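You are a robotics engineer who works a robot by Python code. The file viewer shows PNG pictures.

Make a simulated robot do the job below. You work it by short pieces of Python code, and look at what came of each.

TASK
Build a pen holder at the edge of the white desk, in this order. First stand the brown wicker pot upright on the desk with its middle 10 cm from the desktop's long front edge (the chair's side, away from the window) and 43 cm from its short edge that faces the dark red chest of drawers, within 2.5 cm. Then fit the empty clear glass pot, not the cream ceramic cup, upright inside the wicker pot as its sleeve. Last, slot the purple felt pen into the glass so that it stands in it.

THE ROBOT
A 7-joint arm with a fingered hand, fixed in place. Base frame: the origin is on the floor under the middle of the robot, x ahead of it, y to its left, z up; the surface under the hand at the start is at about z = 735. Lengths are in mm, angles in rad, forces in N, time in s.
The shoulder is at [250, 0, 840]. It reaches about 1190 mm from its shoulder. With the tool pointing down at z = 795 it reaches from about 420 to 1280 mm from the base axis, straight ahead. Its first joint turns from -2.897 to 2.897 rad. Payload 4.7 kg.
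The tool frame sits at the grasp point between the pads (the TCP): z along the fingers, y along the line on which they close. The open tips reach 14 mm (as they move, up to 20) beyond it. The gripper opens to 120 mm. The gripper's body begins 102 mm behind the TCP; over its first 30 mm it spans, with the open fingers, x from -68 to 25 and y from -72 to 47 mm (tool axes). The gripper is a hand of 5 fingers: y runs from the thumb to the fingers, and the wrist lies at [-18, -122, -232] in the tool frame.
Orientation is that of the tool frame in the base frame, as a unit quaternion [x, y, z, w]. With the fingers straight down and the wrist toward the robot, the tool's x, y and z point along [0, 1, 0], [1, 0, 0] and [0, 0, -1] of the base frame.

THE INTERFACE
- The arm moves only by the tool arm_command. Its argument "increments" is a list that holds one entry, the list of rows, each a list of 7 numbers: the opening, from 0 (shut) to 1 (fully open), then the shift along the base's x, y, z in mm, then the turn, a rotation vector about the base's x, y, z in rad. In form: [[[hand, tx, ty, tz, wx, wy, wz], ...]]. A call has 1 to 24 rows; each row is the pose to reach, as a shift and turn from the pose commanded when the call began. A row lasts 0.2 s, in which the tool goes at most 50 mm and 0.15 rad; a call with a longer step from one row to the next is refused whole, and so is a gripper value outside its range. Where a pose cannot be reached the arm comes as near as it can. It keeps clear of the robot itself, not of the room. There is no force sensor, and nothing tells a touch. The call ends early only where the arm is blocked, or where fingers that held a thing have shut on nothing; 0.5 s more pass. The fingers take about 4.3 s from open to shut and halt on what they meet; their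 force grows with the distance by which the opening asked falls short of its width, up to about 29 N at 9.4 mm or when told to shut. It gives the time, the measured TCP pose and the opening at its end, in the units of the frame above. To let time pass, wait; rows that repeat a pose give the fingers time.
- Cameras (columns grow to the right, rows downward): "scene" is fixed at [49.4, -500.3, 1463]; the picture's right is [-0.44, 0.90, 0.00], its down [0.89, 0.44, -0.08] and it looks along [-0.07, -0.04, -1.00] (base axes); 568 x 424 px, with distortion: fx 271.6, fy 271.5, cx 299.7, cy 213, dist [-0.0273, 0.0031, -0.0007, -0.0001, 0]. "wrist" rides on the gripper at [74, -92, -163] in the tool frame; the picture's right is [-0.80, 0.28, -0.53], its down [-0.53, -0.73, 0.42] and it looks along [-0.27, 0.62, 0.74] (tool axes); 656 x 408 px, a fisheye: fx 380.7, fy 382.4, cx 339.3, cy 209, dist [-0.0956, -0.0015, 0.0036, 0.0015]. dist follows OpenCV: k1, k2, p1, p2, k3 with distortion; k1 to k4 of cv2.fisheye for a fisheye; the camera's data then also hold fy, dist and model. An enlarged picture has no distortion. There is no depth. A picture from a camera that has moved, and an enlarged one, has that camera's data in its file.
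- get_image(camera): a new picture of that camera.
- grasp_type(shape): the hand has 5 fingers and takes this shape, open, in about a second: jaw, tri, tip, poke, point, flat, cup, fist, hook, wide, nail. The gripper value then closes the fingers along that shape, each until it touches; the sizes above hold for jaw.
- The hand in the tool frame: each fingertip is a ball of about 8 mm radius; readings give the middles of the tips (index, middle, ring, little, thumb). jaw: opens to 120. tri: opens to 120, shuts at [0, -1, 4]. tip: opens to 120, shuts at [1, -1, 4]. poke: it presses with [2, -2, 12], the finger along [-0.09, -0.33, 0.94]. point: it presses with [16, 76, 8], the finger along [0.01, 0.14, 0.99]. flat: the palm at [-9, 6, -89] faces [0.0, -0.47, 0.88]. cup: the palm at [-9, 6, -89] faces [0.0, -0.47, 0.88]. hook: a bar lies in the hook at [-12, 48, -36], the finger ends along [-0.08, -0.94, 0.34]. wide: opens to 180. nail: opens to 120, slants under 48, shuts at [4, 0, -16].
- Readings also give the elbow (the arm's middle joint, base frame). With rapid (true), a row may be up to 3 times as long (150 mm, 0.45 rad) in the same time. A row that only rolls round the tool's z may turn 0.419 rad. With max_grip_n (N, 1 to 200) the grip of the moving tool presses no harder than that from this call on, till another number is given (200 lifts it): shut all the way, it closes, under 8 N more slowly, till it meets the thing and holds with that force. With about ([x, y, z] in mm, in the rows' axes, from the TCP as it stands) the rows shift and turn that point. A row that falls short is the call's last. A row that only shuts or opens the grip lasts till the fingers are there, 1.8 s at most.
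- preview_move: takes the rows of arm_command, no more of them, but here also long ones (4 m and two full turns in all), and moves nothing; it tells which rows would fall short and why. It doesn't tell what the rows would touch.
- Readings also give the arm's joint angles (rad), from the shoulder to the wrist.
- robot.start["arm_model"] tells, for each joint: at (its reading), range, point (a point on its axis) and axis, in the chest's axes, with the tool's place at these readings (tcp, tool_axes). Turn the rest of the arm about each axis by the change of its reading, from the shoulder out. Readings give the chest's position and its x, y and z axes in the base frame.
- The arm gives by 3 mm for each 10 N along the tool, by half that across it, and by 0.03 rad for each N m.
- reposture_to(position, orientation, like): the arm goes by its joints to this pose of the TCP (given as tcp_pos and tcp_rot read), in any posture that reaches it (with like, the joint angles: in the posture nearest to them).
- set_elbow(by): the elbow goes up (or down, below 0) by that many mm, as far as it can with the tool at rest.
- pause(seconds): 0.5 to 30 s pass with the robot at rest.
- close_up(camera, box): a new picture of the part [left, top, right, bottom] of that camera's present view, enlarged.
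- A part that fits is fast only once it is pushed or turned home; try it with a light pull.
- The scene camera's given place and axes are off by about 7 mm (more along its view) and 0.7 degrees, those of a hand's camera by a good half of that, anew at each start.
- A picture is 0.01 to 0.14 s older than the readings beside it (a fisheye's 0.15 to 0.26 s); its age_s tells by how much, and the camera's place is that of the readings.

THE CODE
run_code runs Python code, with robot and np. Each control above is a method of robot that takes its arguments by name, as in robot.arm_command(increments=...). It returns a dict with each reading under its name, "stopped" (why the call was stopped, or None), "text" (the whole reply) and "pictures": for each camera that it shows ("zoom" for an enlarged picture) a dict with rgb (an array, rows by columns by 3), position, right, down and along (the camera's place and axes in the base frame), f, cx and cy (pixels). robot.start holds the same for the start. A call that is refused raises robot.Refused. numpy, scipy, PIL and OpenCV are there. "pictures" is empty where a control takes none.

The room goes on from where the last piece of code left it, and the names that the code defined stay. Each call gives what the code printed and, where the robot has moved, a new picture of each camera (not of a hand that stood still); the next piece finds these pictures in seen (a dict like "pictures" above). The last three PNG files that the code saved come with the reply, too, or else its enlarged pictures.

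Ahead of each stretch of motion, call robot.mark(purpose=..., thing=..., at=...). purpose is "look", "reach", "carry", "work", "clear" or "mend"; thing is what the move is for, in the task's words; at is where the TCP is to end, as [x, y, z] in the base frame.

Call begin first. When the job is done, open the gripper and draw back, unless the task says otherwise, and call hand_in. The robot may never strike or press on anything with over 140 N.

Request:
begin()

```text
The code runs in /workdir/runs/start0.
time_s: 0.0
tcp_pos: [304.7, -535.1, 945.6]
tcp_rot: [0.707, 0.707, 0.001, 0.0]
opening: 119.8
shape: jaw
fingertips: [[7.3, 68.2, 4.0], [-13.0, 67.8, 5.2], [-33.3, 69.6, -0.1], [-51.4, 67.3, -21.3], [0.4, -69.1, 2.6]]
joint angles: [1.693, 0.059, 0.298, 1.588, 0.66, 1.346, -1.895]
elbow: [234.4, -137.7, 1299.3]
chest position: [250.1, 0.2, 839.0]
chest axes: [[1.0, 0.0002, -0.0001], [-0.0002, 1.0, 0.0001], [0.0001, -0.0001, 1.0]]
at 0 s; pictures: scene, wrist
```

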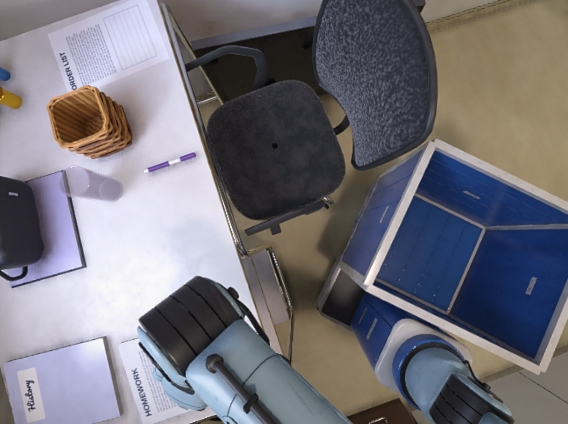

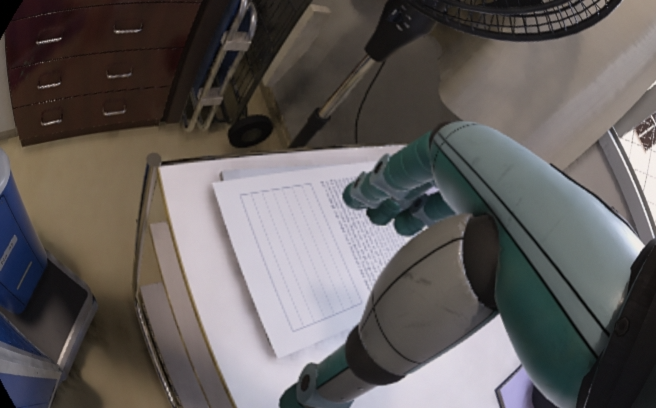

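```python
import json
for k,v in robot.start.items():
    if k=='pictures':
        for c,p in v.items():
            print(c,{a:(b if a!='rgb' else b.shape) for a,b in p.items()})
    else: print(k,v)
from PIL import Image
im=Image.fromarray(robot.start['pictures']['scene']['rgb']); im.resize((568*3,424*3),Image.LANCZOS).save('s0.png')
im=Image.fromarray(robot.start['pictures']['wrist']['rgb']); im.resize((656*2,408*2),Image.LANCZOS).save('w0.png')
```

```text
stopped None
text time_s: 0.0
tcp_pos: [304.7, -535.1, 945.6]
tcp_rot: [0.707, 0.707, 0.001, 0.0]
opening: 119.8
shape: jaw
fingertips: [[7.3, 68.2, 4.0], [-13.0, 67.8, 5.2], [-33.3, 69.6, -0.1], [-51.4, 67.3, -21.3], [0.4, -69.1, 2.6]]
joint angles: [1.693, 0.059, 0.298, 1.588, 0.66, 1.346, -1.895]
elbow: [234.4, -137.7, 1299.3]
chest position: [250.1, 0.2, 839.0]
chest axes: [[1.0, 0.0002, -0.0001], [-0.0002, 1.0, 0.0001], [0.0001, -0.0001, 1.0]]
time_s 0.0
tcp_pos [304.7, -535.1, 945.6]
tcp_rot [0.707, 0.707, 0.001, 0.0]
opening 119.8
shape jaw
fingertips [[7.3, 68.2, 4.0], [-13.0, 67.8, 5.2], [-33.3, 69.6, -0.1], [-51.4, 67.3, -21.3], [0.4, -69.1, 2.6]]
joint angles [1.693, 0.059, 0.298, 1.588, 0.66, 1.346, -1.895]
elbow [234.4, -137.7, 1299.3]
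chest position [250.1, 0.2, 839.0]
chest axes [[1.0, 0.0002, -0.0001], [-0.0002, 1.0, 0.0001], [0.0001, -0.0001, 1.0]]
scene {'position': array([  49.4, -500.3, 1463. ]), 'right': array([-0.4439,  0.8961,  0.    ]), 'down': array([ 0.8932,  0.4424, -0.0802]), 'along': array([-0.0719, -0.0356, -0.9968]), 'f': 271.6, 'cx': 299.7, 'cy': 213.0, 'fy': 271.5, 'dist': array([-0.0273,  0.0031, -0.0007, -0.0001,  0.    ]), 'model': 'radial', 'age_s': 0.075, 'rgb': (424, 568, 3)}
wrist {'position': array([ 213.3, -461.8, 1109.6]), 'right': array([ 0.2797, -0.8036,  0.5253]), 'down': array([-0.7325, -0.5323, -0.4243]), 'along': array([ 0.6206, -0.2661, -0.7376]), 'f': 380.7, 'cx': 339.3, 'cy': 209.0, 'fy': 382.4, 'dist': array([-0.0956, -0.0015,  0.0036,  0.0015]), 'model': 'fisheye', 'age_s': 0.214, 'rgb': (408, 656, 3)}
arm_model {'at': [1.69332, 0.05864, 0.2981, 1.58825, 0.65939, 1.34565, -1.89543], 'range': [[-2.86234, 2.86234], [-1.46608, 2.05949], [-0.45379, 1.65806], [0.03491, 2.56563], [-2.86234, 2.86234], [-2.00713, 2.00713], [-3.00197, 3.00197]], 'point': [[0.0, 0.1, -159.9], [-0.1, 0.1, 0.1], [-1.8, -14.1, 243.5], [-17.1, -138.1, 457.1], [-34.8, -281.3, 446.1], [-68.2, -553.0, 338.7], [-26.1, -553.0, 282.8]], 'axis': [[0.0001, -0.0001, -1.0], [0.9925, -0.1222, 0.0001], [0.9925, -0.1222, 0.0001], [0.9925, -0.1222, 0.0001], [-0.1138, -0.9239, -0.3653], [0.757, -0.3187, 0.5704], [0.6018, 0.0, -0.7987]], 'slides': [False, False, False, False, False, False, False], 'tcp': [54.2, -535.1, 106.4], 'tool_axes': [[-0.0002, 1.0, -0.0001], [1.0, 0.0002, 0.0], [0.0, -0.0001, -1.0]]}
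at 0 s; pictures: s0.png, w0.png
```

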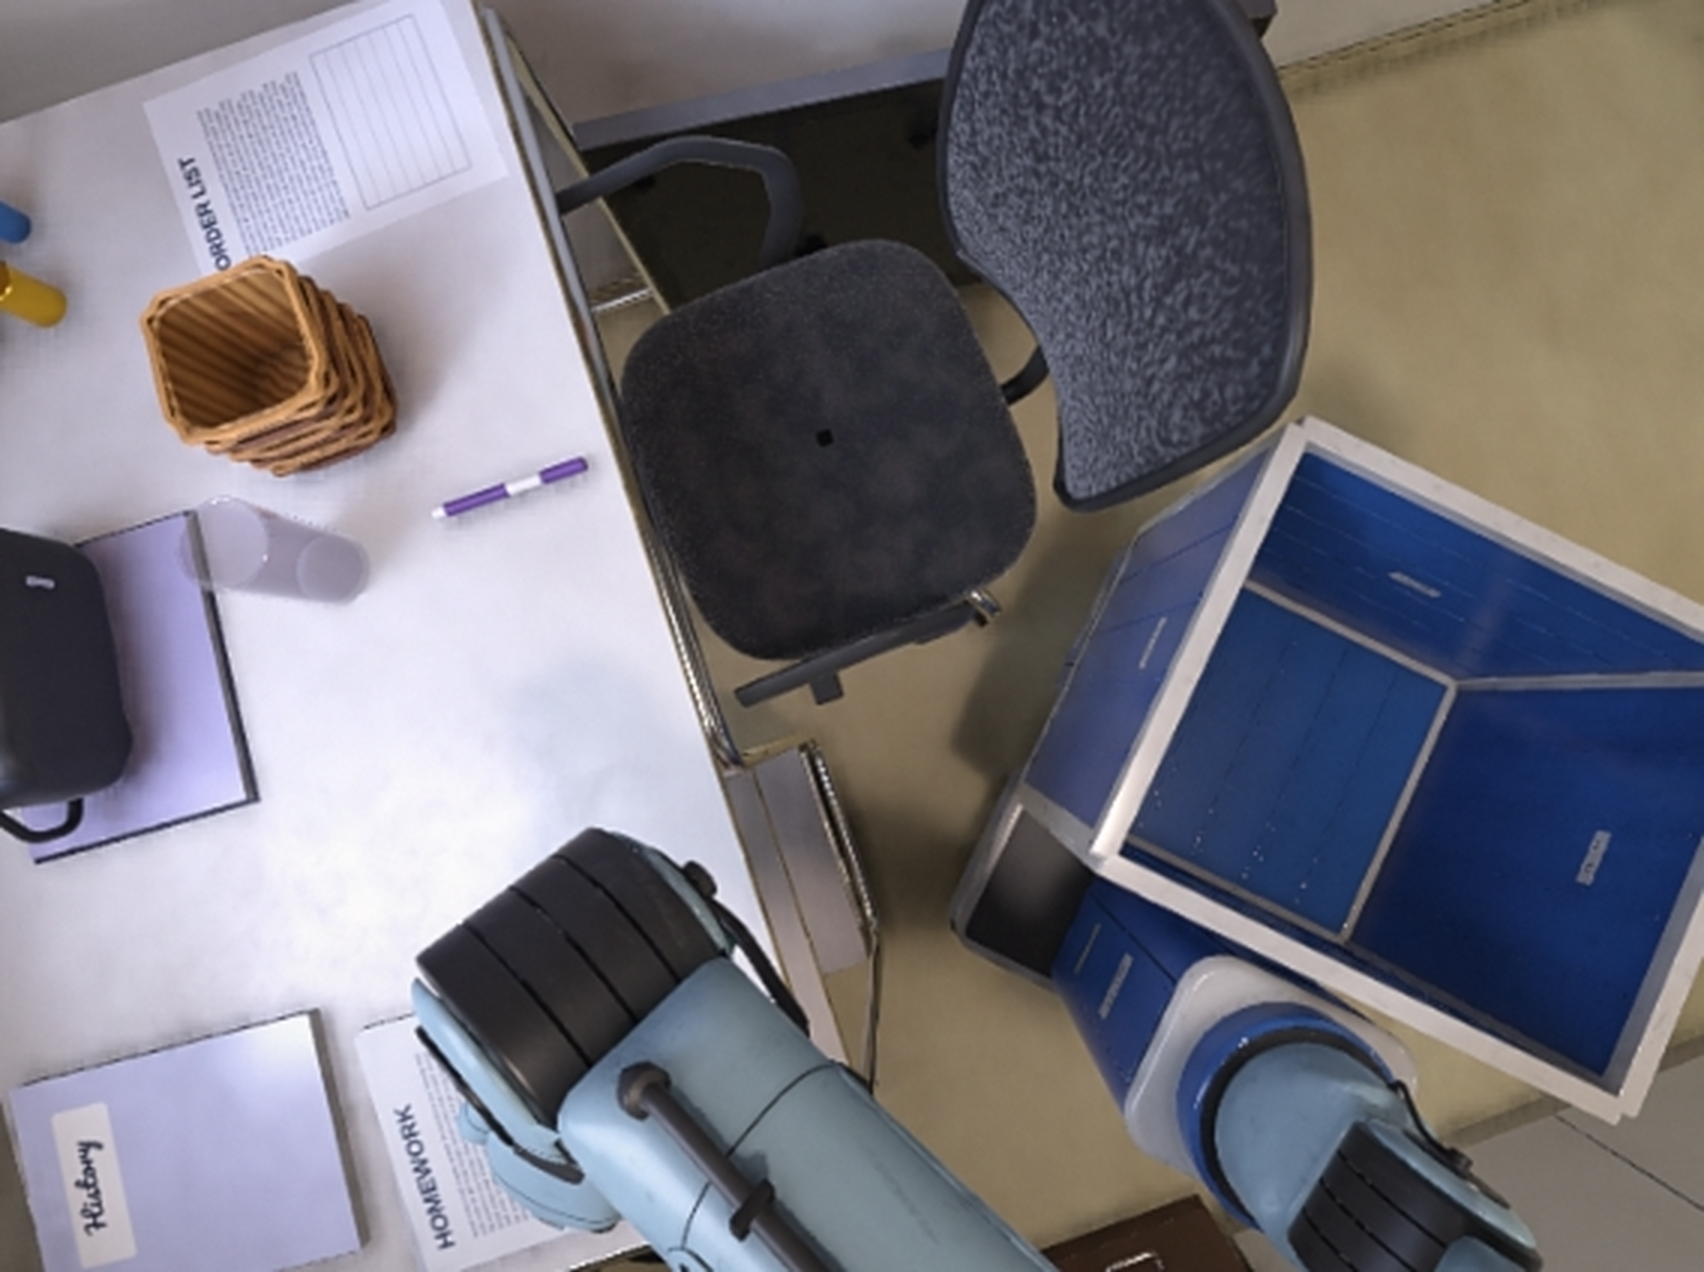

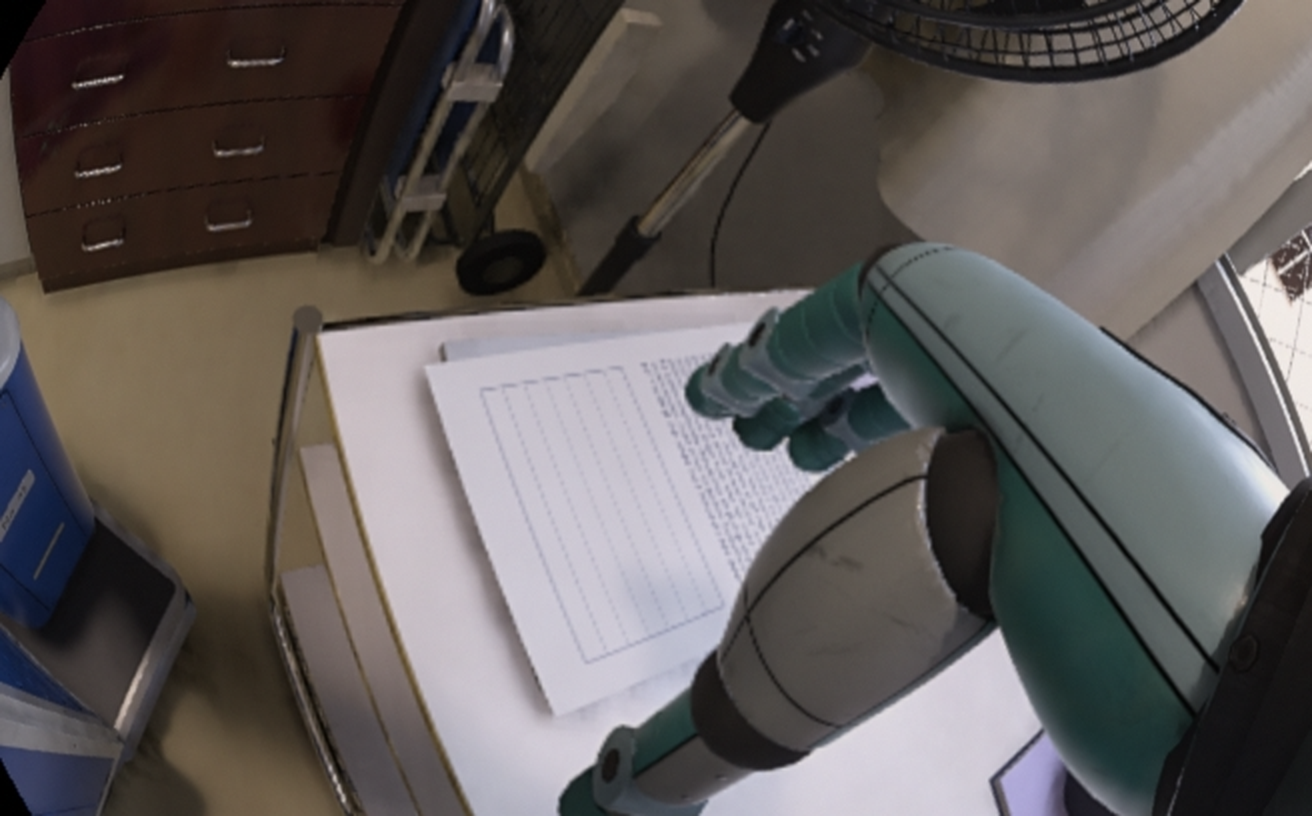

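```python
import cv2
from scipy.spatial.transform import Rotation as Rot
def ray(p,u,v):
    fx=p['f']; fy=p.get('fy',fx)
    K=np.array([[fx,0,p['cx']],[0,fy,p['cy']],[0,0,1.]])
    pt=np.array([[[u,v]]],float)
    m=p.get('model')
    if m=='fisheye': x,y=cv2.fisheye.undistortPoints(pt,K,np.array(p['dist'],float))[0,0]
    elif m is not None and p.get('dist') is not None: x,y=cv2.undistortPoints(pt,K,np.array(p['dist'],float))[0,0]
    else: x,y=(u-p['cx'])/fx,(v-p['cy'])/fy
    d=x*np.array(p['right'])+y*np.array(p['down'])+np.array(p['along'])
    return np.array(p['position'],float),d/np.linalg.norm(d)
def onz(p,u,v,z):
    o,d=ray(p,u,v); return o+d*(z-o[2])/d[2]
def proj(p,P):
    P=np.atleast_2d(np.array(P,float))-np.array(p['position'])
    c=np.stack([P@p['right'],P@p['down'],P@p['along']],1)
    fx=p['f']; fy=p.get('fy',fx)
    K=np.array([[fx,0,p['cx']],[0,fy,p['cy']],[0,0,1.]])
    m=p.get('model')
    if m=='fisheye':
        r=np.hypot(c[:,0],c[:,1]); th=np.arctan2(r,c[:,2]); k=p['dist']
        td=th*(1+k[0]*th**2+k[1]*th**4+k[2]*th**6+k[3]*th**8)
        return np.stack([fx*td*c[:,0]/r+p['cx'],fy*td*c[:,1]/r+p['cy']],1)
    if m is not None and p.get('dist') is not None: return cv2.projectPoints(c,np.zeros(3),np.zeros(3),K,np.array(p['dist'],float))[0][:,0]
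    return np.stack([fx*c[:,0]/c[:,2]+p['cx'],fy*c[:,1]/c[:,2]+p['cy']],1)
def tri(obs):
    A=np.zeros((3,3));b=np.zeros(3);rs=[]
    for p,u,v in obs:
        o,d=ray(p,u,v); M=np.eye(3)-np.outer(d,d); A+=M;b+=M@o;rs.append((o,M))
    X=np.linalg.solve(A,b)
    return X,[float(np.linalg.norm(M@(X-o))) for o,M in rs]
np.set_printoptions(precision=3,suppress=True)
S0=robot.start['pictures']['scene'];W0=robot.start['pictures']['wrist']
def zoom(cam,box,name=None):
    r=robot.close_up(camera=cam,box=box); p=r['pictures']['zoom']
    if name: Image.fromarray(p['rgb']).save(name)
    return p
Zpot=zoom('scene',[35,70,145,170],'zpot.png')
Zgl=zoom('scene',[45,145,140,220],'zgl.png')
Zpen=zoom('scene',[130,125,225,200],'zpen.png')
for z in (Zpot,Zgl,Zpen): print({a:(b if a!='rgb' else b.shape) for a,b in z.items()})
```

```text
{'position': array([  49.4, -500.3, 1463. ]), 'right': array([-0.444,  0.896,  0.   ]), 'down': array([ 0.893,  0.442, -0.08 ]), 'along': array([-0.072, -0.036, -0.997]), 'f': 1102.3, 'cx': 1153.7, 'cy': 596.9, 'age_s': 0.075, 'rgb': (421, 568, 3)}
{'position': array([  49.4, -500.3, 1463. ]), 'right': array([-0.444,  0.896,  0.   ]), 'down': array([ 0.893,  0.442, -0.08 ]), 'along': array([-0.072, -0.036, -0.997]), 'f': 1490.0, 'cx': 1441.0, 'cy': 380.9, 'age_s': 0.075, 'rgb': (421, 568, 3)}
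{'position': array([  49.4, -500.3, 1463. ]), 'right': array([-0.444,  0.896,  0.   ]), 'down': array([ 0.893,  0.442, -0.08 ]), 'along': array([-0.072, -0.036, -0.997]), 'f': 1503.8, 'cx': 966.8, 'cy': 492.9, 'age_s': 0.075, 'rgb': (421, 568, 3)}
at 0 s; pictures: zpot.png, zgl.png, zpen.png
```

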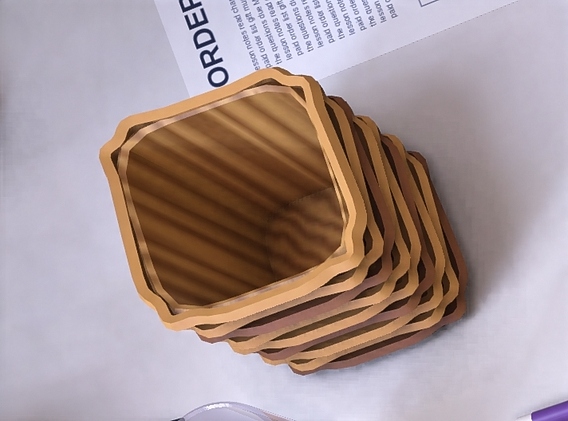

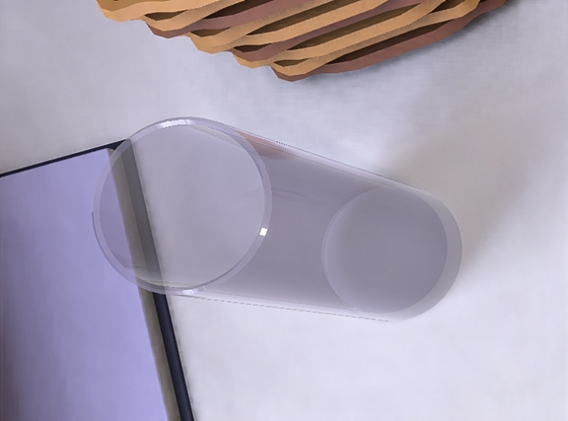

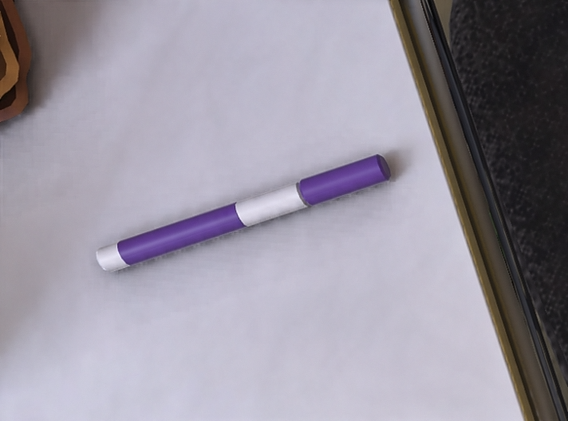

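```python
Zc=zoom('wrist',[120,125,250,215],'zc.png')
Ze1=zoom('scene',[150,345,260,424],'ze1.png')
Ze2=zoom('scene',[205,225,325,345],'ze2.png')
for z in (Zc,Ze1,Ze2): print({a:(b if a!='rgb' else b.shape) for a,b in z.items()})
```

```text
{'position': array([ 213.3, -461.8, 1109.6]), 'right': array([ 0.28 , -0.804,  0.525]), 'down': array([-0.733, -0.532, -0.424]), 'along': array([ 0.621, -0.266, -0.738]), 'f': 1432.5, 'cx': 1000.2, 'cy': 505.4, 'age_s': 0.214, 'rgb': (656, 656, 3)}
{'position': array([  49.4, -500.3, 1463. ]), 'right': array([-0.444,  0.896,  0.   ]), 'down': array([ 0.893,  0.442, -0.08 ]), 'along': array([-0.072, -0.036, -0.997]), 'f': 1360.3, 'cx': 768.1, 'cy': -664.9, 'age_s': 0.075, 'rgb': (421, 568, 3)}
{'position': array([  49.4, -500.3, 1463. ]), 'right': array([-0.444,  0.896,  0.   ]), 'down': array([ 0.893,  0.442, -0.08 ]), 'along': array([-0.072, -0.036, -0.997]), 'f': 942.1, 'cx': 405.6, 'cy': -41.7, 'age_s': 0.075, 'rgb': (421, 568, 3)}
at 0 s; pictures: zc.png, ze1.png, ze2.png
```

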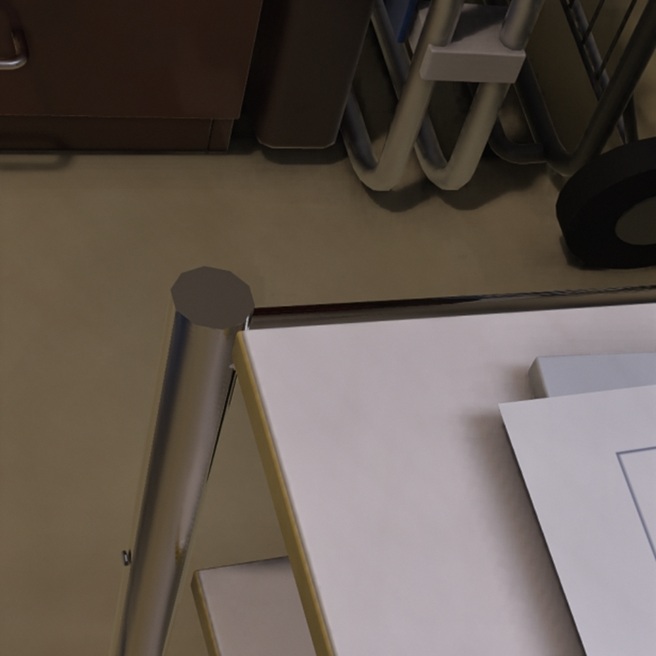

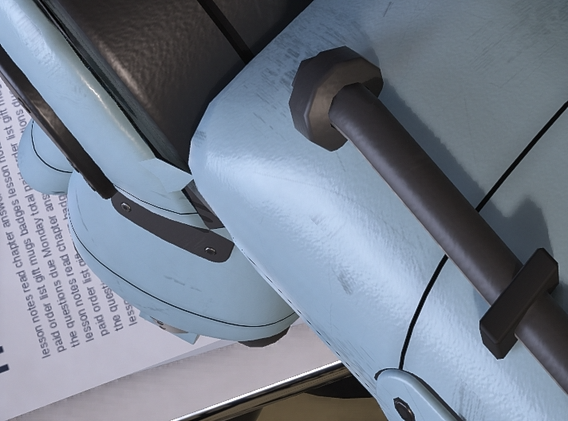

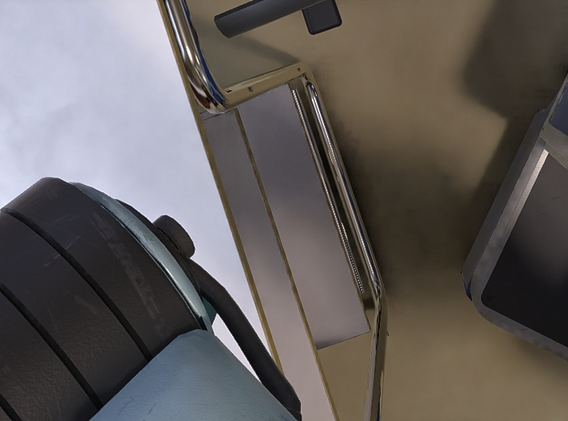

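```python
for z in (715,725,735):
    print('z',z)
    print(' corner wrist',onz(Zc,244,331,z),'short edge',onz(Zc,655,304,z),'front',onz(Zc,333,655,z), onz(W0,236,405,z),onz(W0,400,145.5,z))
    print(' scene front',onz(Zpen,389,0,z),onz(Zpen,523,420,z),onz(Ze2,156,0,z),onz(Ze2,270,350,z))
    print(' scene short',onz(Ze1,172,420,z),onz(Ze1,340,361,z))
    print(' pen',onz(Zpen,100,260,z+6),onz(Zpen,384,167,z+6))
    print(' glass bottom',onz(Zgl,392,252,z),onz(Zgl,462,252,z),onz(Zgl,322,252,z))
```

```text
z 715
 corner wrist [ 443.58  -370.481  715.   ] short edge [ 535.139 -460.629  715.   ] front [ 372.37  -441.583  715.   ] [ 242.962 -574.054  715.   ] [ 751.491 -670.594  715.   ]
 scene front [-100.202 -904.863  715.   ] [  61.305 -742.501  715.   ] [ 113.139 -689.8    715.   ] [ 313.24  -486.243  715.   ]
 scene short [ 638.195 -553.502  715.   ] [ 573.939 -488.956  715.   ]
 pen [  83.797 -968.118  721.   ] [ -21.388 -863.005  721.   ]
 glass bottom [  172.835 -1032.852   715.   ] [  157.076 -1001.04    715.   ] [  188.594 -1064.665   715.   ]
z 725
 corner wrist [ 437.744 -372.795  725.   ] short edge [ 526.983 -460.659  725.   ] front [ 368.339 -442.096  725.   ] [ 242.211 -571.209  725.   ] [ 737.852 -665.302  725.   ]
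 scene front [ -98.202 -899.454  725.   ] [  61.146 -739.263  725.   ] [ 112.287 -687.267  725.   ] [ 309.713 -486.431  725.   ]
 scene short [ 630.323 -552.791  725.   ] [ 566.926 -489.108  725.   ]
 pen [  83.333 -961.814  731.   ] [ -20.434 -858.117  731.   ]
 glass bottom [  171.185 -1025.733   725.   ] [ 155.636 -994.346  725.   ] [  186.733 -1057.12    725.   ]
z 735
 corner wrist [ 431.908 -375.109  735.   ] short edge [ 518.827 -460.688  735.   ] front [ 364.308 -442.608  735.   ] [ 241.459 -568.364  735.   ] [ 724.213 -660.011  735.   ]
 scene front [ -96.202 -894.045  735.   ] [  60.987 -736.025  735.   ] [ 111.435 -684.733  735.   ] [ 306.186 -486.619  735.   ]
 scene short [ 622.452 -552.08   735.   ] [ 559.914 -489.26   735.   ]
 pen [  82.87  -955.509  741.   ] [ -19.48  -853.229  741.   ]
 glass bottom [  169.534 -1018.613   735.   ] [ 154.197 -987.651  735.   ] [  184.872 -1049.575   735.   ]
at 0 s; pictures: none, as the robot has not moved
```

```python
for z in range(820,900,10):
    a=onz(Zgl,182,206,z); print(z,a, np.linalg.norm(onz(Zgl,93,206,z)-onz(Zgl,271,206,z)))
for z in range(820,920,10):
    pts=np.array([onz(Zpot,*q,z) for q in [(100,152),(128,118),(272,68),(318,84),(368,222),(360,262),(208,323),(168,328),(140,292)]])
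    print(z,onz(Zpot,234,198,z), np.linalg.norm(onz(Zpot,119,225,z)-onz(Zpot,346,160,z)),np.linalg.norm(onz(Zpot,200,94,z)-onz(Zpot,275,303,z)))
for q in [(466,313),(425,158),(413,151),(468,278),(303,375),(380,357),(450,215)]: print(q,onz(Zpot,*q,737))
Zpot2=zoom('scene',[42,80,138,164],'zpot2.png')
Image.fromarray(Zpot2['rgb']).resize((568*2,421*2),Image.LANCZOS).save('zpot2.png')
Zl=zoom('scene',[0,0,160,130],'zl.png')
Zl2=zoom('scene',[0,150,200,300],'zl2.png')
```

```text
820 [  178.558 -1050.384   820.   ] 77.79774129889525
830 [  176.55  -1041.829   830.   ] 76.58782308273838
840 [  174.541 -1033.274   840.   ] 75.3779048665814
850 [  172.532 -1024.719   850.   ] 74.16798665042423
860 [  170.524 -1016.164   860.   ] 72.95806843426736
870 [  168.515 -1007.609   870.   ] 71.74815021811038
880 [ 166.506 -999.054  880.   ] 70.53823200195332
890 [ 164.498 -990.499  890.   ] 69.32831378579634
820 [   32.946 -1127.073   820.   ] 140.15500336584455 140.87690798667077
830 [   33.202 -1117.325   830.   ] 137.9752988033897 138.68597629169923
840 [   33.458 -1107.577   840.   ] 135.79559424093486 136.49504459672752
850 [   33.714 -1097.83    850.   ] 133.61588967848002 134.30411290175616
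860 [   33.97  -1088.082   860.   ] 131.43618511602514 132.11318120678462
870 [   34.226 -1078.334   870.   ] 129.25648055357047 129.92224951181308
880 [   34.482 -1068.587   880.   ] 127.07677599111561 127.73131781684137
890 [   34.737 -1058.839   890.   ] 124.89707142866077 125.54038612186983
900 [   34.993 -1049.092   900.   ] 122.71736686620608 123.3494544268983
910 [   35.249 -1039.344   910.   ] 120.53766230375123 121.15852273192667
(466, 313) [   30.801 -1027.314   737.   ]
(425, 158) [  -51.496 -1105.36    737.   ]
(413, 151) [  -52.182 -1115.139   737.   ]
(468, 278) [    9.004 -1037.955   737.   ]
(303, 375) [  116.675 -1104.567   737.   ]
(380, 357) [   82.966 -1064.328   737.   ]
(450, 215) [  -24.003 -1070.405   737.   ]
at 0 s; pictures: zpot2.png, zl.png, zl2.png
```

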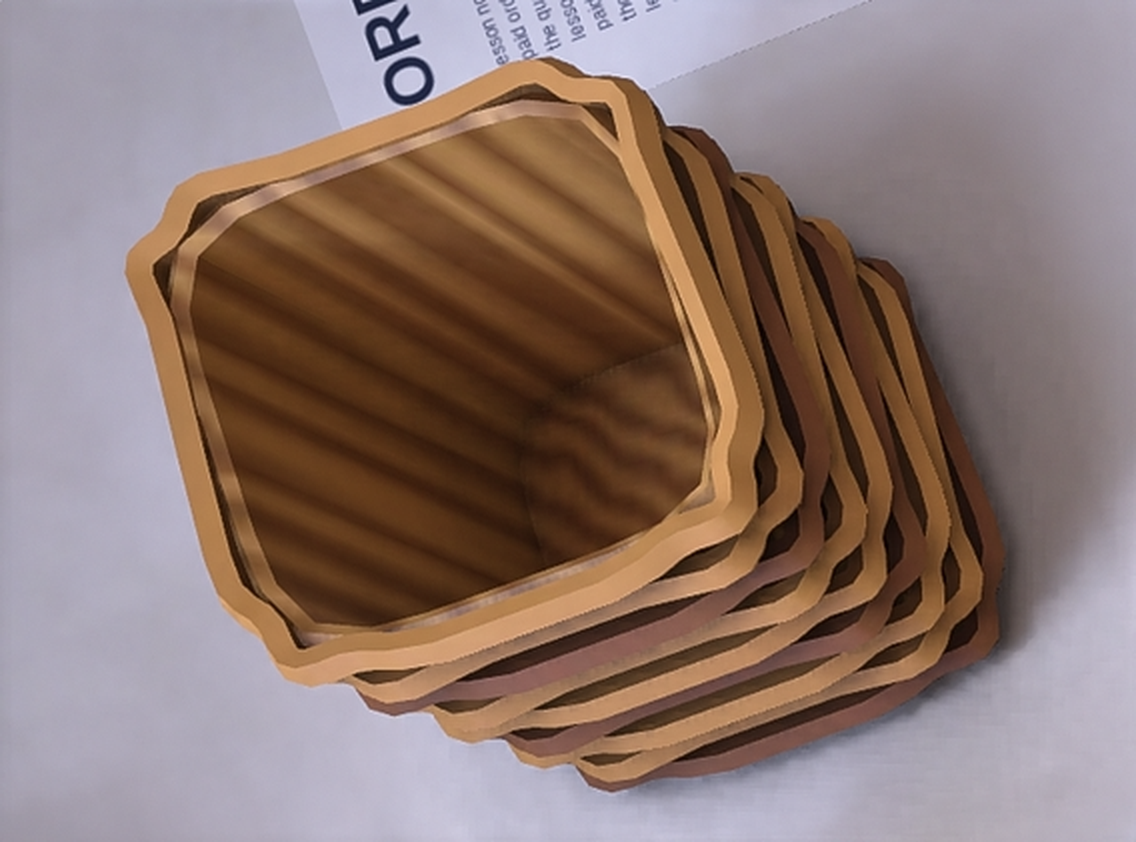

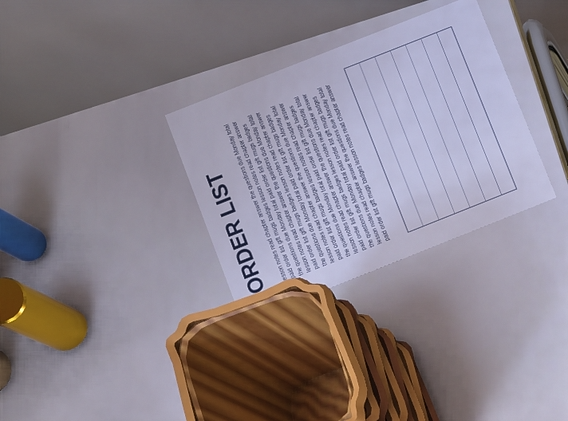

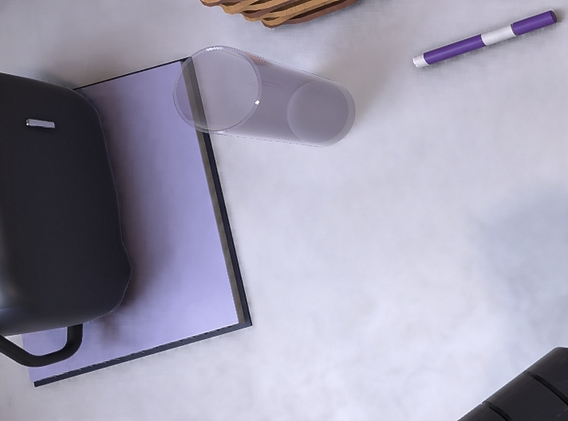

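```python
from scipy.optimize import least_squares
AM=robot.start['arm_model']; CH=np.array(robot.start['chest position'])
q0=np.array(AM['at']); PT=np.array(AM['point']); AX=np.array(AM['axis']); AX/=np.linalg.norm(AX,axis=1)[:,None]; RG=np.array(AM['range'])
def fk(q,all=False):
    R=np.eye(3);t=np.zeros(3);pts=[]
    for i in range(7):
        pts.append(R@PT[i]+t+CH)
        Ri=Rot.from_rotvec(AX[i]*(q[i]-q0[i])).as_matrix()
        t=t+R@(PT[i]-Ri@PT[i]);R=R@Ri
    P=R@np.array(AM['tcp'])+t+CH; RR=R@np.array(AM['tool_axes']).T
    return (P,RR,np.array(pts)) if all else (P,RR)
def ik(P,R,qi=None):
    qi=q0 if qi is None else np.array(qi)
    def f(q):
        p,r=fk(q); return np.r_[p-P,300*Rot.from_matrix(r@R.T).as_rotvec(),0.3*(q-qi)]
    s=least_squares(f,np.clip(qi,RG[:,0]+.021,RG[:,1]-.021),bounds=(RG[:,0]+.02,RG[:,1]-.02))
    return s.x,np.linalg.norm(s.fun[:6])
U=np.array([-1,-1,0])/2**.5; V=np.array([1,-1,0])/2**.5; ZZ=np.array([0,0,1.])
def frame(y,z):
    z=np.array(z,float);z/=np.linalg.norm(z);y=np.array(y,float);y=y-z*(y@z);y/=np.linalg.norm(y)
    return np.stack([np.cross(y,z),y,z],1)
def Rtilt(y,p,t,a=0):
    t=np.radians(t); R=frame(y,-ZZ*np.cos(t)+p*np.sin(t))
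    return R@Rot.from_rotvec([-np.radians(a),0,0]).as_matrix()
print(np.linalg.norm(np.diff(PT,axis=0),axis=1),np.linalg.norm(PT[5]-PT[3]))
pc=np.array([33,-1108,820.])
for nm,y,p in (('y=u',U,V),('y=v',V,U)):
  for t in (30,40,50,60,70):
    for a in (0,10,20):
        R=Rtilt(y,p,t,a); w=pc+R@np.array([-18,-122,-232]); q,e=ik(pc,R)
        print(nm,t,a,'wrist d',round(np.linalg.norm(w-CH)),'err',round(e,1),q)
```

```text
[160.    243.82  247.457 144.708 294.06   69.98 ] 434.47874516482386
y=u 30 0 wrist d 971 err 36.3 [ 1.805  1.402 -0.172  0.271  0.022  0.767  0.737]
y=u 30 10 wrist d 942 err 19.6 [ 1.76   1.347 -0.172  0.417  2.842 -0.604 -2.131]
y=u 30 20 wrist d 919 err 0.0 [ 1.739  1.291 -0.111  0.481  2.554 -0.494 -1.862]
y=u 40 0 wrist d 951 err 20.5 [ 1.833  1.421 -0.172  0.271  0.211  0.692  0.683]
y=u 40 10 wrist d 924 err 24.5 [ 1.775  1.253 -0.172  0.667  2.842 -0.354 -1.985]
y=u 40 20 wrist d 903 err 0.0 [ 1.761  1.198 -0.07   0.658  2.45  -0.287 -1.601]
y=u 50 0 wrist d 934 err 6.6 [ 1.859  1.447 -0.172  0.271  0.437  0.619  0.588]
y=u 50 10 wrist d 908 err 0.0 [ 1.821  1.218 -0.051  0.596  0.287  0.275  0.706]
y=u 50 20 wrist d 890 err 0.0 [ 1.779  1.157 -0.046  0.76   2.071 -0.123 -1.076]
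y=u 60 0 wrist d 921 err 0.0 [ 1.88   1.351 -0.111  0.453  0.859  0.464  0.275]
y=u 60 10 wrist d 896 err 0.0 [ 1.839  1.207 -0.076  0.73   1.185  0.165 -0.065]
y=u 60 20 wrist d 880 err 0.0 [ 1.793  0.98   0.454  0.405  1.747 -0.049 -0.614]
y=u 70 0 wrist d 912 err 0.0 [ 1.894  1.305 -0.063  0.563  1.415  0.421 -0.171]
y=u 70 10 wrist d 888 err 0.0 [ 1.851  1.141  0.095  0.682  2.032  0.233 -0.783]
y=u 70 20 wrist d 873 err 0.0 [ 1.803  0.985  0.709  0.062  1.901 -0.005 -0.626]
y=v 30 0 wrist d 997 err 56.3 [ 1.808  1.392 -0.172  0.271  0.409  0.821 -1.343]
y=v 30 10 wrist d 985 err 47.0 [ 1.846  1.409 -0.172  0.271  0.663  0.817 -1.529]
y=v 30 20 wrist d 979 err 42.3 [ 1.882  1.434 -0.172  0.271  0.92   0.839 -1.719]
y=v 40 0 wrist d 964 err 31.1 [ 1.79   1.402 -0.172  0.271  0.351  0.722 -1.397]
y=v 40 10 wrist d 955 err 23.8 [ 1.832  1.418 -0.172  0.271  0.648  0.73  -1.638]
y=v 40 20 wrist d 953 err 22.1 [ 1.872  1.442 -0.172  0.271  0.937  0.774 -1.872]
y=v 50 0 wrist d 934 err 7.0 [ 1.773  1.418 -0.172  0.271  0.293  0.609 -1.446]
y=v 50 10 wrist d 928 err 1.5 [ 1.82   1.432 -0.172  0.271  0.656  0.633 -1.766]
y=v 50 20 wrist d 929 err 2.9 [ 1.864  1.455 -0.172  0.271  0.982  0.706 -2.05 ]
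y=v 60 0 wrist d 909 err 0.0 [ 1.758  1.187  0.002  0.549  0.418  0.268 -1.689]
y=v 60 10 wrist d 905 err 0.0 [ 1.807  1.126  0.148  0.477  1.058  0.37  -2.32 ]
y=v 60 20 wrist d 909 err 0.0 [ 1.854  1.179  0.126  0.436  1.32   0.552 -2.567]
y=v 70 0 wrist d 889 err 0.0 [ 1.745  1.201 -0.142  0.826 -1.038 -0.072 -0.336]
y=v 70 10 wrist d 886 err 0.0 [ 1.796  1.004  0.573  0.133  1.223  0.301 -2.588]
y=v 70 20 wrist d 893 err 0.0 [ 1.845  1.056  0.412  0.304  1.547  0.502 -2.922]
at 0 s; pictures: none, as the robot has not moved
```

```python
def pose(r): return np.array(r['tcp_pos']),Rot.from_quat(r['tcp_rot']).as_matrix()
P0,R0=pose(robot.start)
tips=np.array(robot.start['fingertips'])@R0.T+P0
Zf=zoom('wrist',[320,150,440,260])
im=Zf['rgb'].copy()
for t,q in zip(tips,proj(Zf,tips)):
    d=(t-Zf['position'])@Zf['along']; cv2.circle(im,tuple(int(round(x)) for x in q),int(8*Zf['f']/d),(255,0,0),1)
Image.fromarray(im).save('zf.png')
print(proj(W0,tips))
C0=np.array([433,-370,0.])
def uv(P): P=np.array(P,float)-C0; return np.array([P@U,P@V,P[2]])
def xyz(u,v,z): return C0+u*U+v*V+z*ZZ
def ortho(p,z,ur,vr,s=1.0,name=None,grid=50):
    us=np.arange(ur[0],ur[1],1/s);vs=np.arange(vr[1],vr[0],-1/s)
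    uu,vv=np.meshgrid(us,vs); P=C0+uu.reshape(-1,1)*U+vv.reshape(-1,1)*V+z*ZZ
    q=proj(p,P).astype(np.float32).reshape(*uu.shape,2)
    im=cv2.remap(p['rgb'],q[...,0],q[...,1],cv2.INTER_CUBIC)
    if grid:
        for u in range(int(np.ceil(ur[0]/grid)*grid),int(ur[1]),grid):
            for v in range(int(np.ceil(vr[0]/grid)*grid),int(vr[1]),grid):
                cv2.drawMarker(im,(int(round((u-ur[0])*s)),int(round((vr[1]-v)*s))),(255,0,0),cv2.MARKER_CROSS,5,1)
            cv2.putText(im,str(u),(int((u-ur[0])*s)-12,im.shape[0]-3),0,0.35,(255,0,0),1)
        for v in range(int(np.ceil(vr[0]/grid)*grid),int(vr[1]),grid): cv2.putText(im,str(v),(2,int((vr[1]-v)*s)+4),0,0.35,(255,0,0),1)
    if name: Image.fromarray(im).save(name)
    return im
ortho(S0,735,(-50,1200),(-100,650),1.0,'o.png');
Zp3=zoom('scene',[75,85,140,162]); Image.fromarray(Zp3['rgb']).resize((568*2,421*2),Image.LANCZOS).save('zp3.png')
```

```text
[[354.288 192.254]
 [377.793 210.657]
 [406.542 221.61 ]
 [447.242 225.663]
 [291.021 407.671]]
at 0 s; pictures: zf.png, o.png, zp3.png
```

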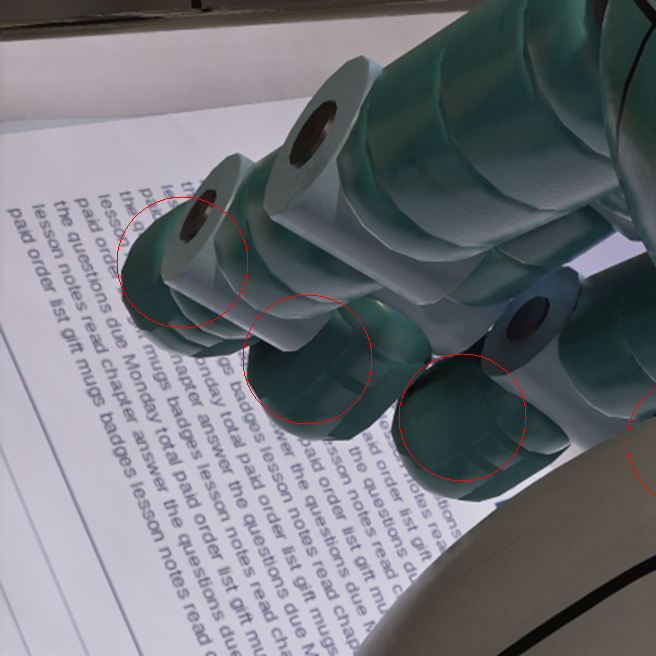

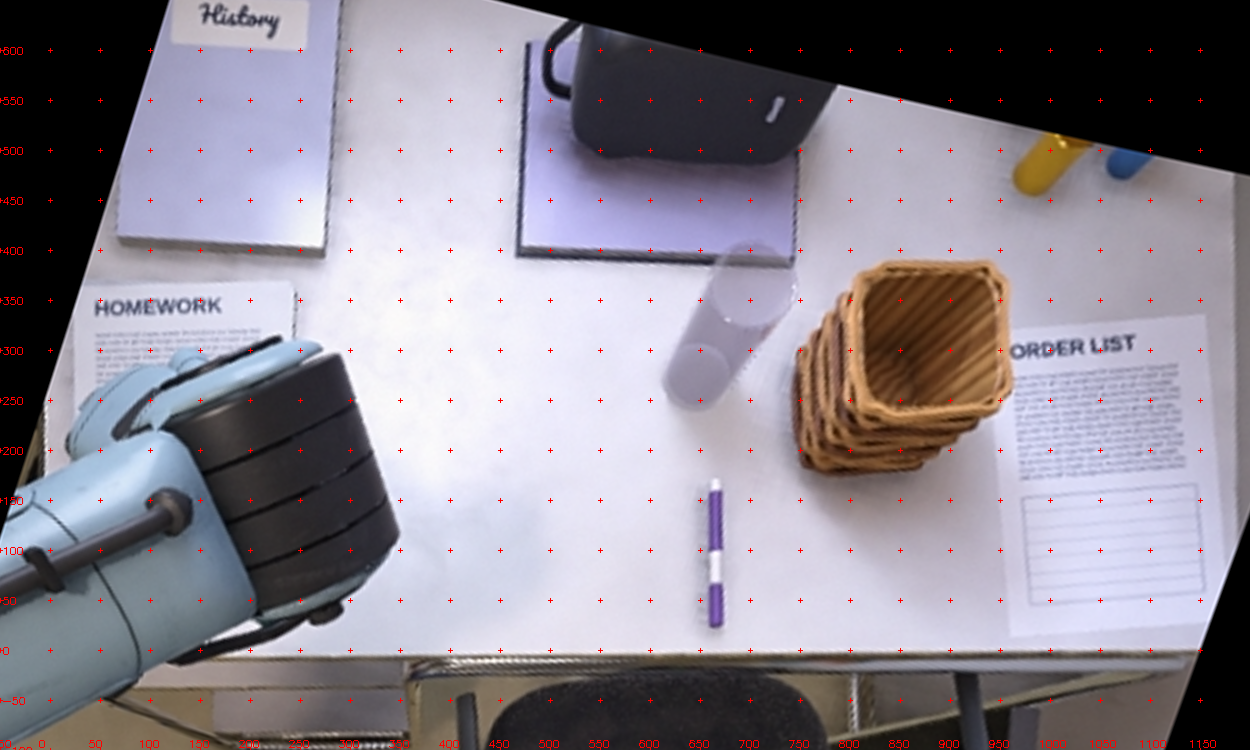

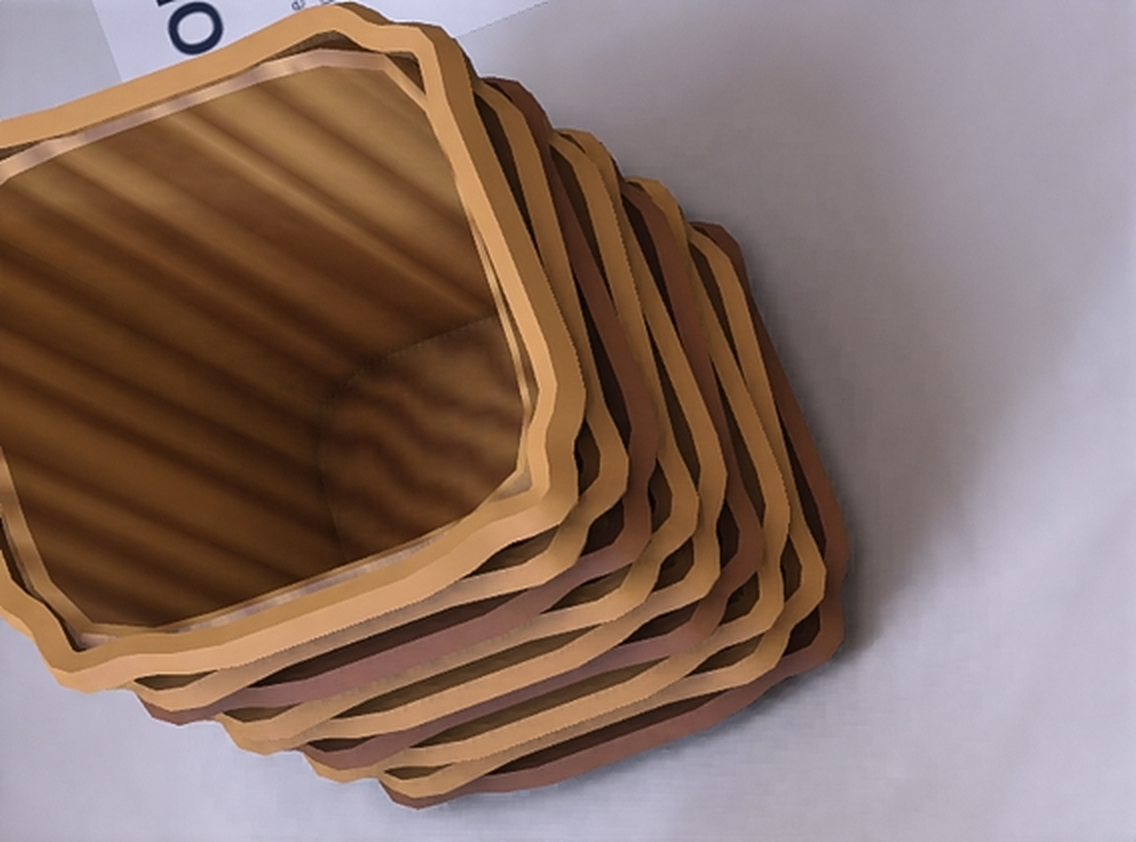

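```python
from scipy.spatial.transform import Slerp
from scipy.interpolate import CubicSpline
from math import comb
CMD=[P0.copy(),frame([1,0,0],[0,0,-1])]
LAST=[robot.start]
def ease(n,ramp=0.25):
    t=(np.arange(n)+0.5)/n; w=np.minimum(1,np.minimum(t,1-t)/ramp); w=np.sin(w*np.pi/2); return np.cumsum(w)/w.sum()
def bez(pts,s):
    pts=np.array(pts,float);n=len(pts)-1; tt=np.linspace(0,1,400)
    B=sum(comb(n,i)*(tt**i*(1-tt)**(n-i))[:,None]*pts[i] for i in range(n+1))
    L=np.r_[0,np.cumsum(np.linalg.norm(np.diff(B,axis=0),axis=1))]
    if L[-1]<1e-6: return np.tile(pts[0],(len(s),1))
    return np.stack([np.interp(s*L[-1],L,B[:,k]) for k in range(3)],1)
def path(ctrl,R1,g,n,g0=None,rs=(0,1),ramp=0.25,start=None):
    Ps,Rs=start or CMD
    s=ease(n,ramp); P=bez([Ps]+list(ctrl),s)
    sr=np.clip((s-rs[0])/(rs[1]-rs[0]),0,1)
    RR=Slerp([0,1],Rot.from_matrix([Rs,R1]))(sr).as_matrix()
    g0=g if g0 is None else g0
    return [(g0+(g-g0)*b,p,r) for b,p,r in zip(sr,P,RR)]
def rows(tr):
    return [[float(g)]+[float(x) for x in p-CMD[0]]+[float(x) for x in Rot.from_matrix(r@CMD[1].T).as_rotvec()] for g,p,r in tr]
def steps(tr):
    ps=[CMD[0]]+[t[1] for t in tr]; rs=[CMD[1]]+[t[2] for t in tr]
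    return max(np.linalg.norm(a-b) for a,b in zip(ps,ps[1:])),max(Rot.from_matrix(a@b.T).magnitude() for a,b in zip(rs,rs[1:]))
def prev(tr):
    print('steps',steps(tr)); r=robot.preview_move(increments=[rows(tr)]); print(r['text']); return r
def go(tr):
    r=robot.arm_command(increments=[rows(tr)]); LAST[0]=r
    P,R=pose(r); print(r['text']); 
    e=np.linalg.norm(P-tr[-1][1]); er=Rot.from_matrix(R@tr[-1][2].T).magnitude()
    print('stopped',r['stopped'],'err',round(e,1),round(er,4),'uv',uv(P))
    if r['stopped'] or e>8: CMD[0],CMD[1]=P,R
    else: CMD[0],CMD[1]=tr[-1][1].copy(),tr[-1][2].copy()
    return r
def simq(tr,every=2):
    q=np.array(LAST[0]['joint angles'])
    for i,(g,p,r) in enumerate(tr):
        q,e=ik(p,r,q)
        if i%every==0 or i==len(tr)-1: print(i,uv(p).round(),q.round(2),round(e,1),'wrist',fk(q,True)[2][5].round())
Rg=Rtilt(U,V,50,9)
Pg=xyz(811,235,818)
Ppre=Pg-Rg[:,2]*110+ZZ*25
print(uv(Ppre),np.linalg.norm(Pg+Rg@[-18,-122,-232]-CH))
tr=path([xyz(520,40,975),Ppre-Rg[:,2]*70,Ppre],Rg,1,24,ramp=0.2)
simq(tr); prev(tr)
prev([(1,Ppre,Rg),(1,Pg,Rg)]);
for z in (850,950,1050): print(onz(S0,355,168,z),onz(S0,320,88,z))
```

```text
[793.792 151.773 912.836] 913.5827251910681
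0 [212.  26. 946.] [ 1.7   0.06  0.3   1.58  0.67  1.35 -1.89] 0.0 wrist [ 177. -555. 1177.]
2 [248.  28. 949.] [ 1.77  0.11  0.29  1.54  0.74  1.34 -1.84] 0.0 wrist [ 137. -568. 1172.]
4 [305.  32. 953.] [ 1.85  0.18  0.28  1.48  0.85  1.32 -1.75] 0.0 wrist [  79. -585. 1161.]
6 [365.  37. 957.] [ 1.93  0.26  0.27  1.42  0.96  1.27 -1.64] 0.0 wrist [  28. -599. 1147.]
8 [425.  44. 959.] [ 1.98  0.33  0.26  1.36  1.06  1.2  -1.51] 0.0 wrist [ -13. -612. 1133.]
10 [485.  51. 960.] [ 2.01  0.39  0.25  1.3   1.15  1.11 -1.38] 0.0 wrist [ -45. -626. 1117.]
12 [544.  61. 960.] [ 2.03  0.46  0.23  1.24  1.23  0.99 -1.23] 0.0 wrist [ -66. -643. 1103.]
14 [604.  72. 957.] [ 2.03  0.53  0.21  1.18  1.29  0.85 -1.07] 0.0 wrist [ -77. -664. 1089.]
16 [662.  86. 953.] [ 2.02  0.62  0.18  1.11  1.31  0.69 -0.88] 0.0 wrist [ -80. -692. 1077.]
18 [719. 103. 945.] [ 1.99  0.73  0.11  1.03  1.25  0.52 -0.61] 0.0 wrist [ -74. -728. 1065.]
20 [770. 126. 932.] [ 1.95  0.87  0.01  0.94  0.99  0.38 -0.16] 0.0 wrist [ -59. -772. 1051.]
22 [793. 148. 916.] [ 1.91  0.98 -0.06  0.88  0.66  0.31  0.29] 0.0 wrist [ -37. -802. 1037.]
23 [794. 152. 913.] [ 1.91  0.99 -0.07  0.88  0.61  0.3   0.36] 0.0 wrist [ -32. -805. 1034.]
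steps (np.float64(30.11561221845094), 0.12173149046850558)
every row is in reach
fingertips at the last pose, as now bent (base frame): [[-70.0, -1086.0, 923.0], [-78.0, -1078.0, 907.0], [-90.0, -1066.0, 895.0], [-106.0, -1042.0, 895.0], [34.0, -998.0, 905.0]]
steps (np.float64(600.5549393984151), 2.500414683843938)
every row is in reach
fingertips at the last pose, as now bent (base frame): [[-23.0, -1157.0, 828.0], [-32.0, -1149.0, 812.0], [-44.0, -1137.0, 800.0], [-60.0, -1113.0, 800.0], [81.0, -1069.0, 810.0]]
[-144.249 -454.339  850.   ] [-281.798 -610.762  850.   ]
[-112.658 -461.837  950.   ] [-227.769 -592.742  950.   ]
[ -81.068 -469.335 1050.   ] [-173.74  -574.722 1050.   ]
at 0 s; pictures: scene, wrist
```

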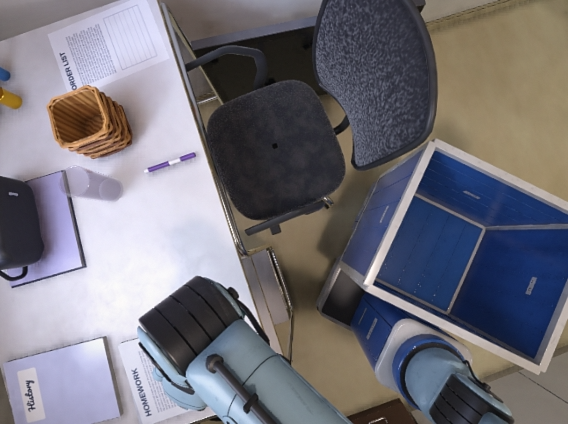

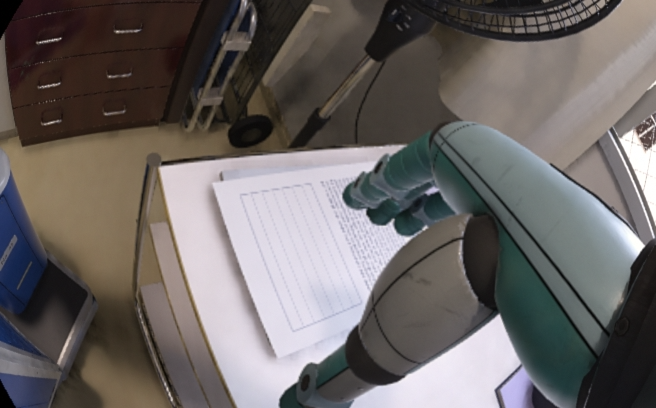

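```python
robot.mark(purpose='reach',thing='brown wicker pot',at=[float(x) for x in Pg])
r=robot.grasp_type(shape='wide'); print(r['text'])
tr=path([xyz(520,110,975),Ppre-Rg[:,2]*50,Ppre],Rg,1,24,ramp=0.2)
r=go(tr)
```

```text
time_s: 0.9
tcp_pos: [304.5, -535.2, 945.7]
tcp_rot: [0.707, 0.707, 0.001, 0.0]
opening: 178.9
shape: wide
fingertips: [[7.4, 97.8, -19.8], [-13.0, 98.2, -18.5], [-32.2, 95.0, -18.8], [-53.2, 87.8, -39.9], [0.0, -99.3, -18.7]]
joint angles: [1.693, 0.059, 0.298, 1.588, 0.66, 1.346, -1.895]
elbow: [234.4, -137.7, 1299.3]
chest position: [250.1, 0.2, 839.0]
chest axes: [[1.0, -0.0001, -0.0001], [0.0001, 1.0, 0.0001], [0.0001, -0.0001, 1.0]]
time_s: 6.3
tcp_pos: [-21.2, -1039.3, 912.9]
tcp_rot: [0.822, -0.376, 0.362, 0.228]
opening: 179.7
shape: wide
fingertips: [[7.4, 97.8, -19.8], [-13.1, 99.1, -18.1], [-32.2, 98.8, -23.5], [-54.9, 93.8, -47.0], [-0.4, -100.5, -19.6]]
joint angles: [1.908, 0.988, -0.073, 0.878, 0.609, 0.298, 0.354]
elbow: [108.2, -399.0, 1087.8]
joints allow a turn about the tool's z of: [0.0, 0.0]
chest position: [250.0, 0.1, 839.0]
chest axes: [[1.0, 0.0, 0.0], [0.0, 1.0, 0.0002], [0.0, -0.0002, 1.0]]
stopped None err 0.7 0.0023 uv [794.434 152.099 912.9  ]
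at 6 s; pictures: scene, wrist
```

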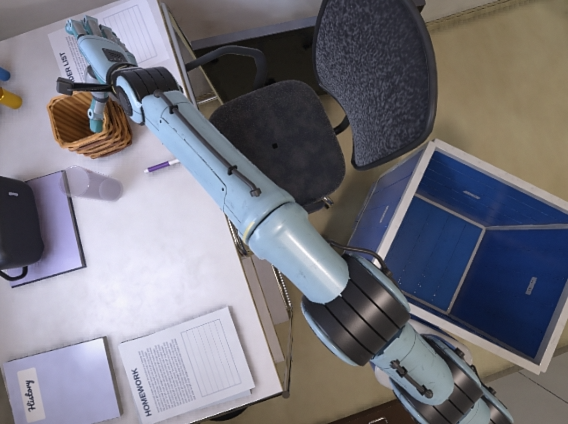

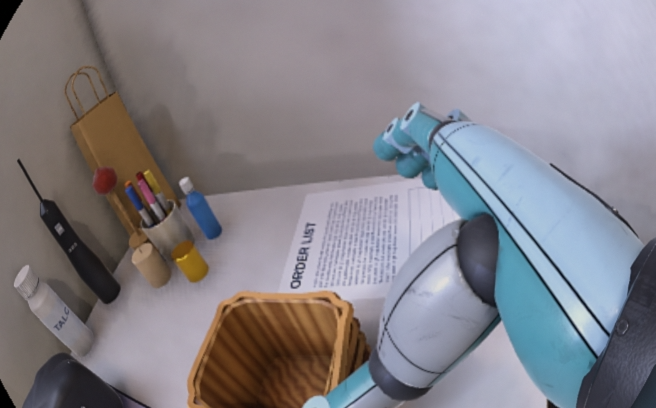

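```python
S1=seen['scene'];W1=seen['wrist']
A1=zoom('wrist',[180,230,390,408],'a1.png')
A2=zoom('scene',[40,10,170,160]); 
P1,R1=pose(r); tips=np.array(r['fingertips'])@R1.T+P1
def drawtips(p,tips,name,s=1):
    im=cv2.resize(p['rgb'],None,fx=s,fy=s,interpolation=cv2.INTER_CUBIC)
    for t,q in zip(tips,proj(p,tips)):
        d=(t-p['position'])@p['along']; cv2.circle(im,tuple(int(round((x+.5)*s-.5)) for x in q),int(s*8*p['f']/d),(255,0,0),1)
    Image.fromarray(im).save(name)
drawtips(A2,tips,'a2.png',2)
A3=zoom('scene',[190,335,305,423]); Image.fromarray(A3['rgb']).resize((568*2,421*2),Image.LANCZOS).save('a3.png')
```

```text
at 6 s; pictures: a1.png, a2.png, a3.png
```

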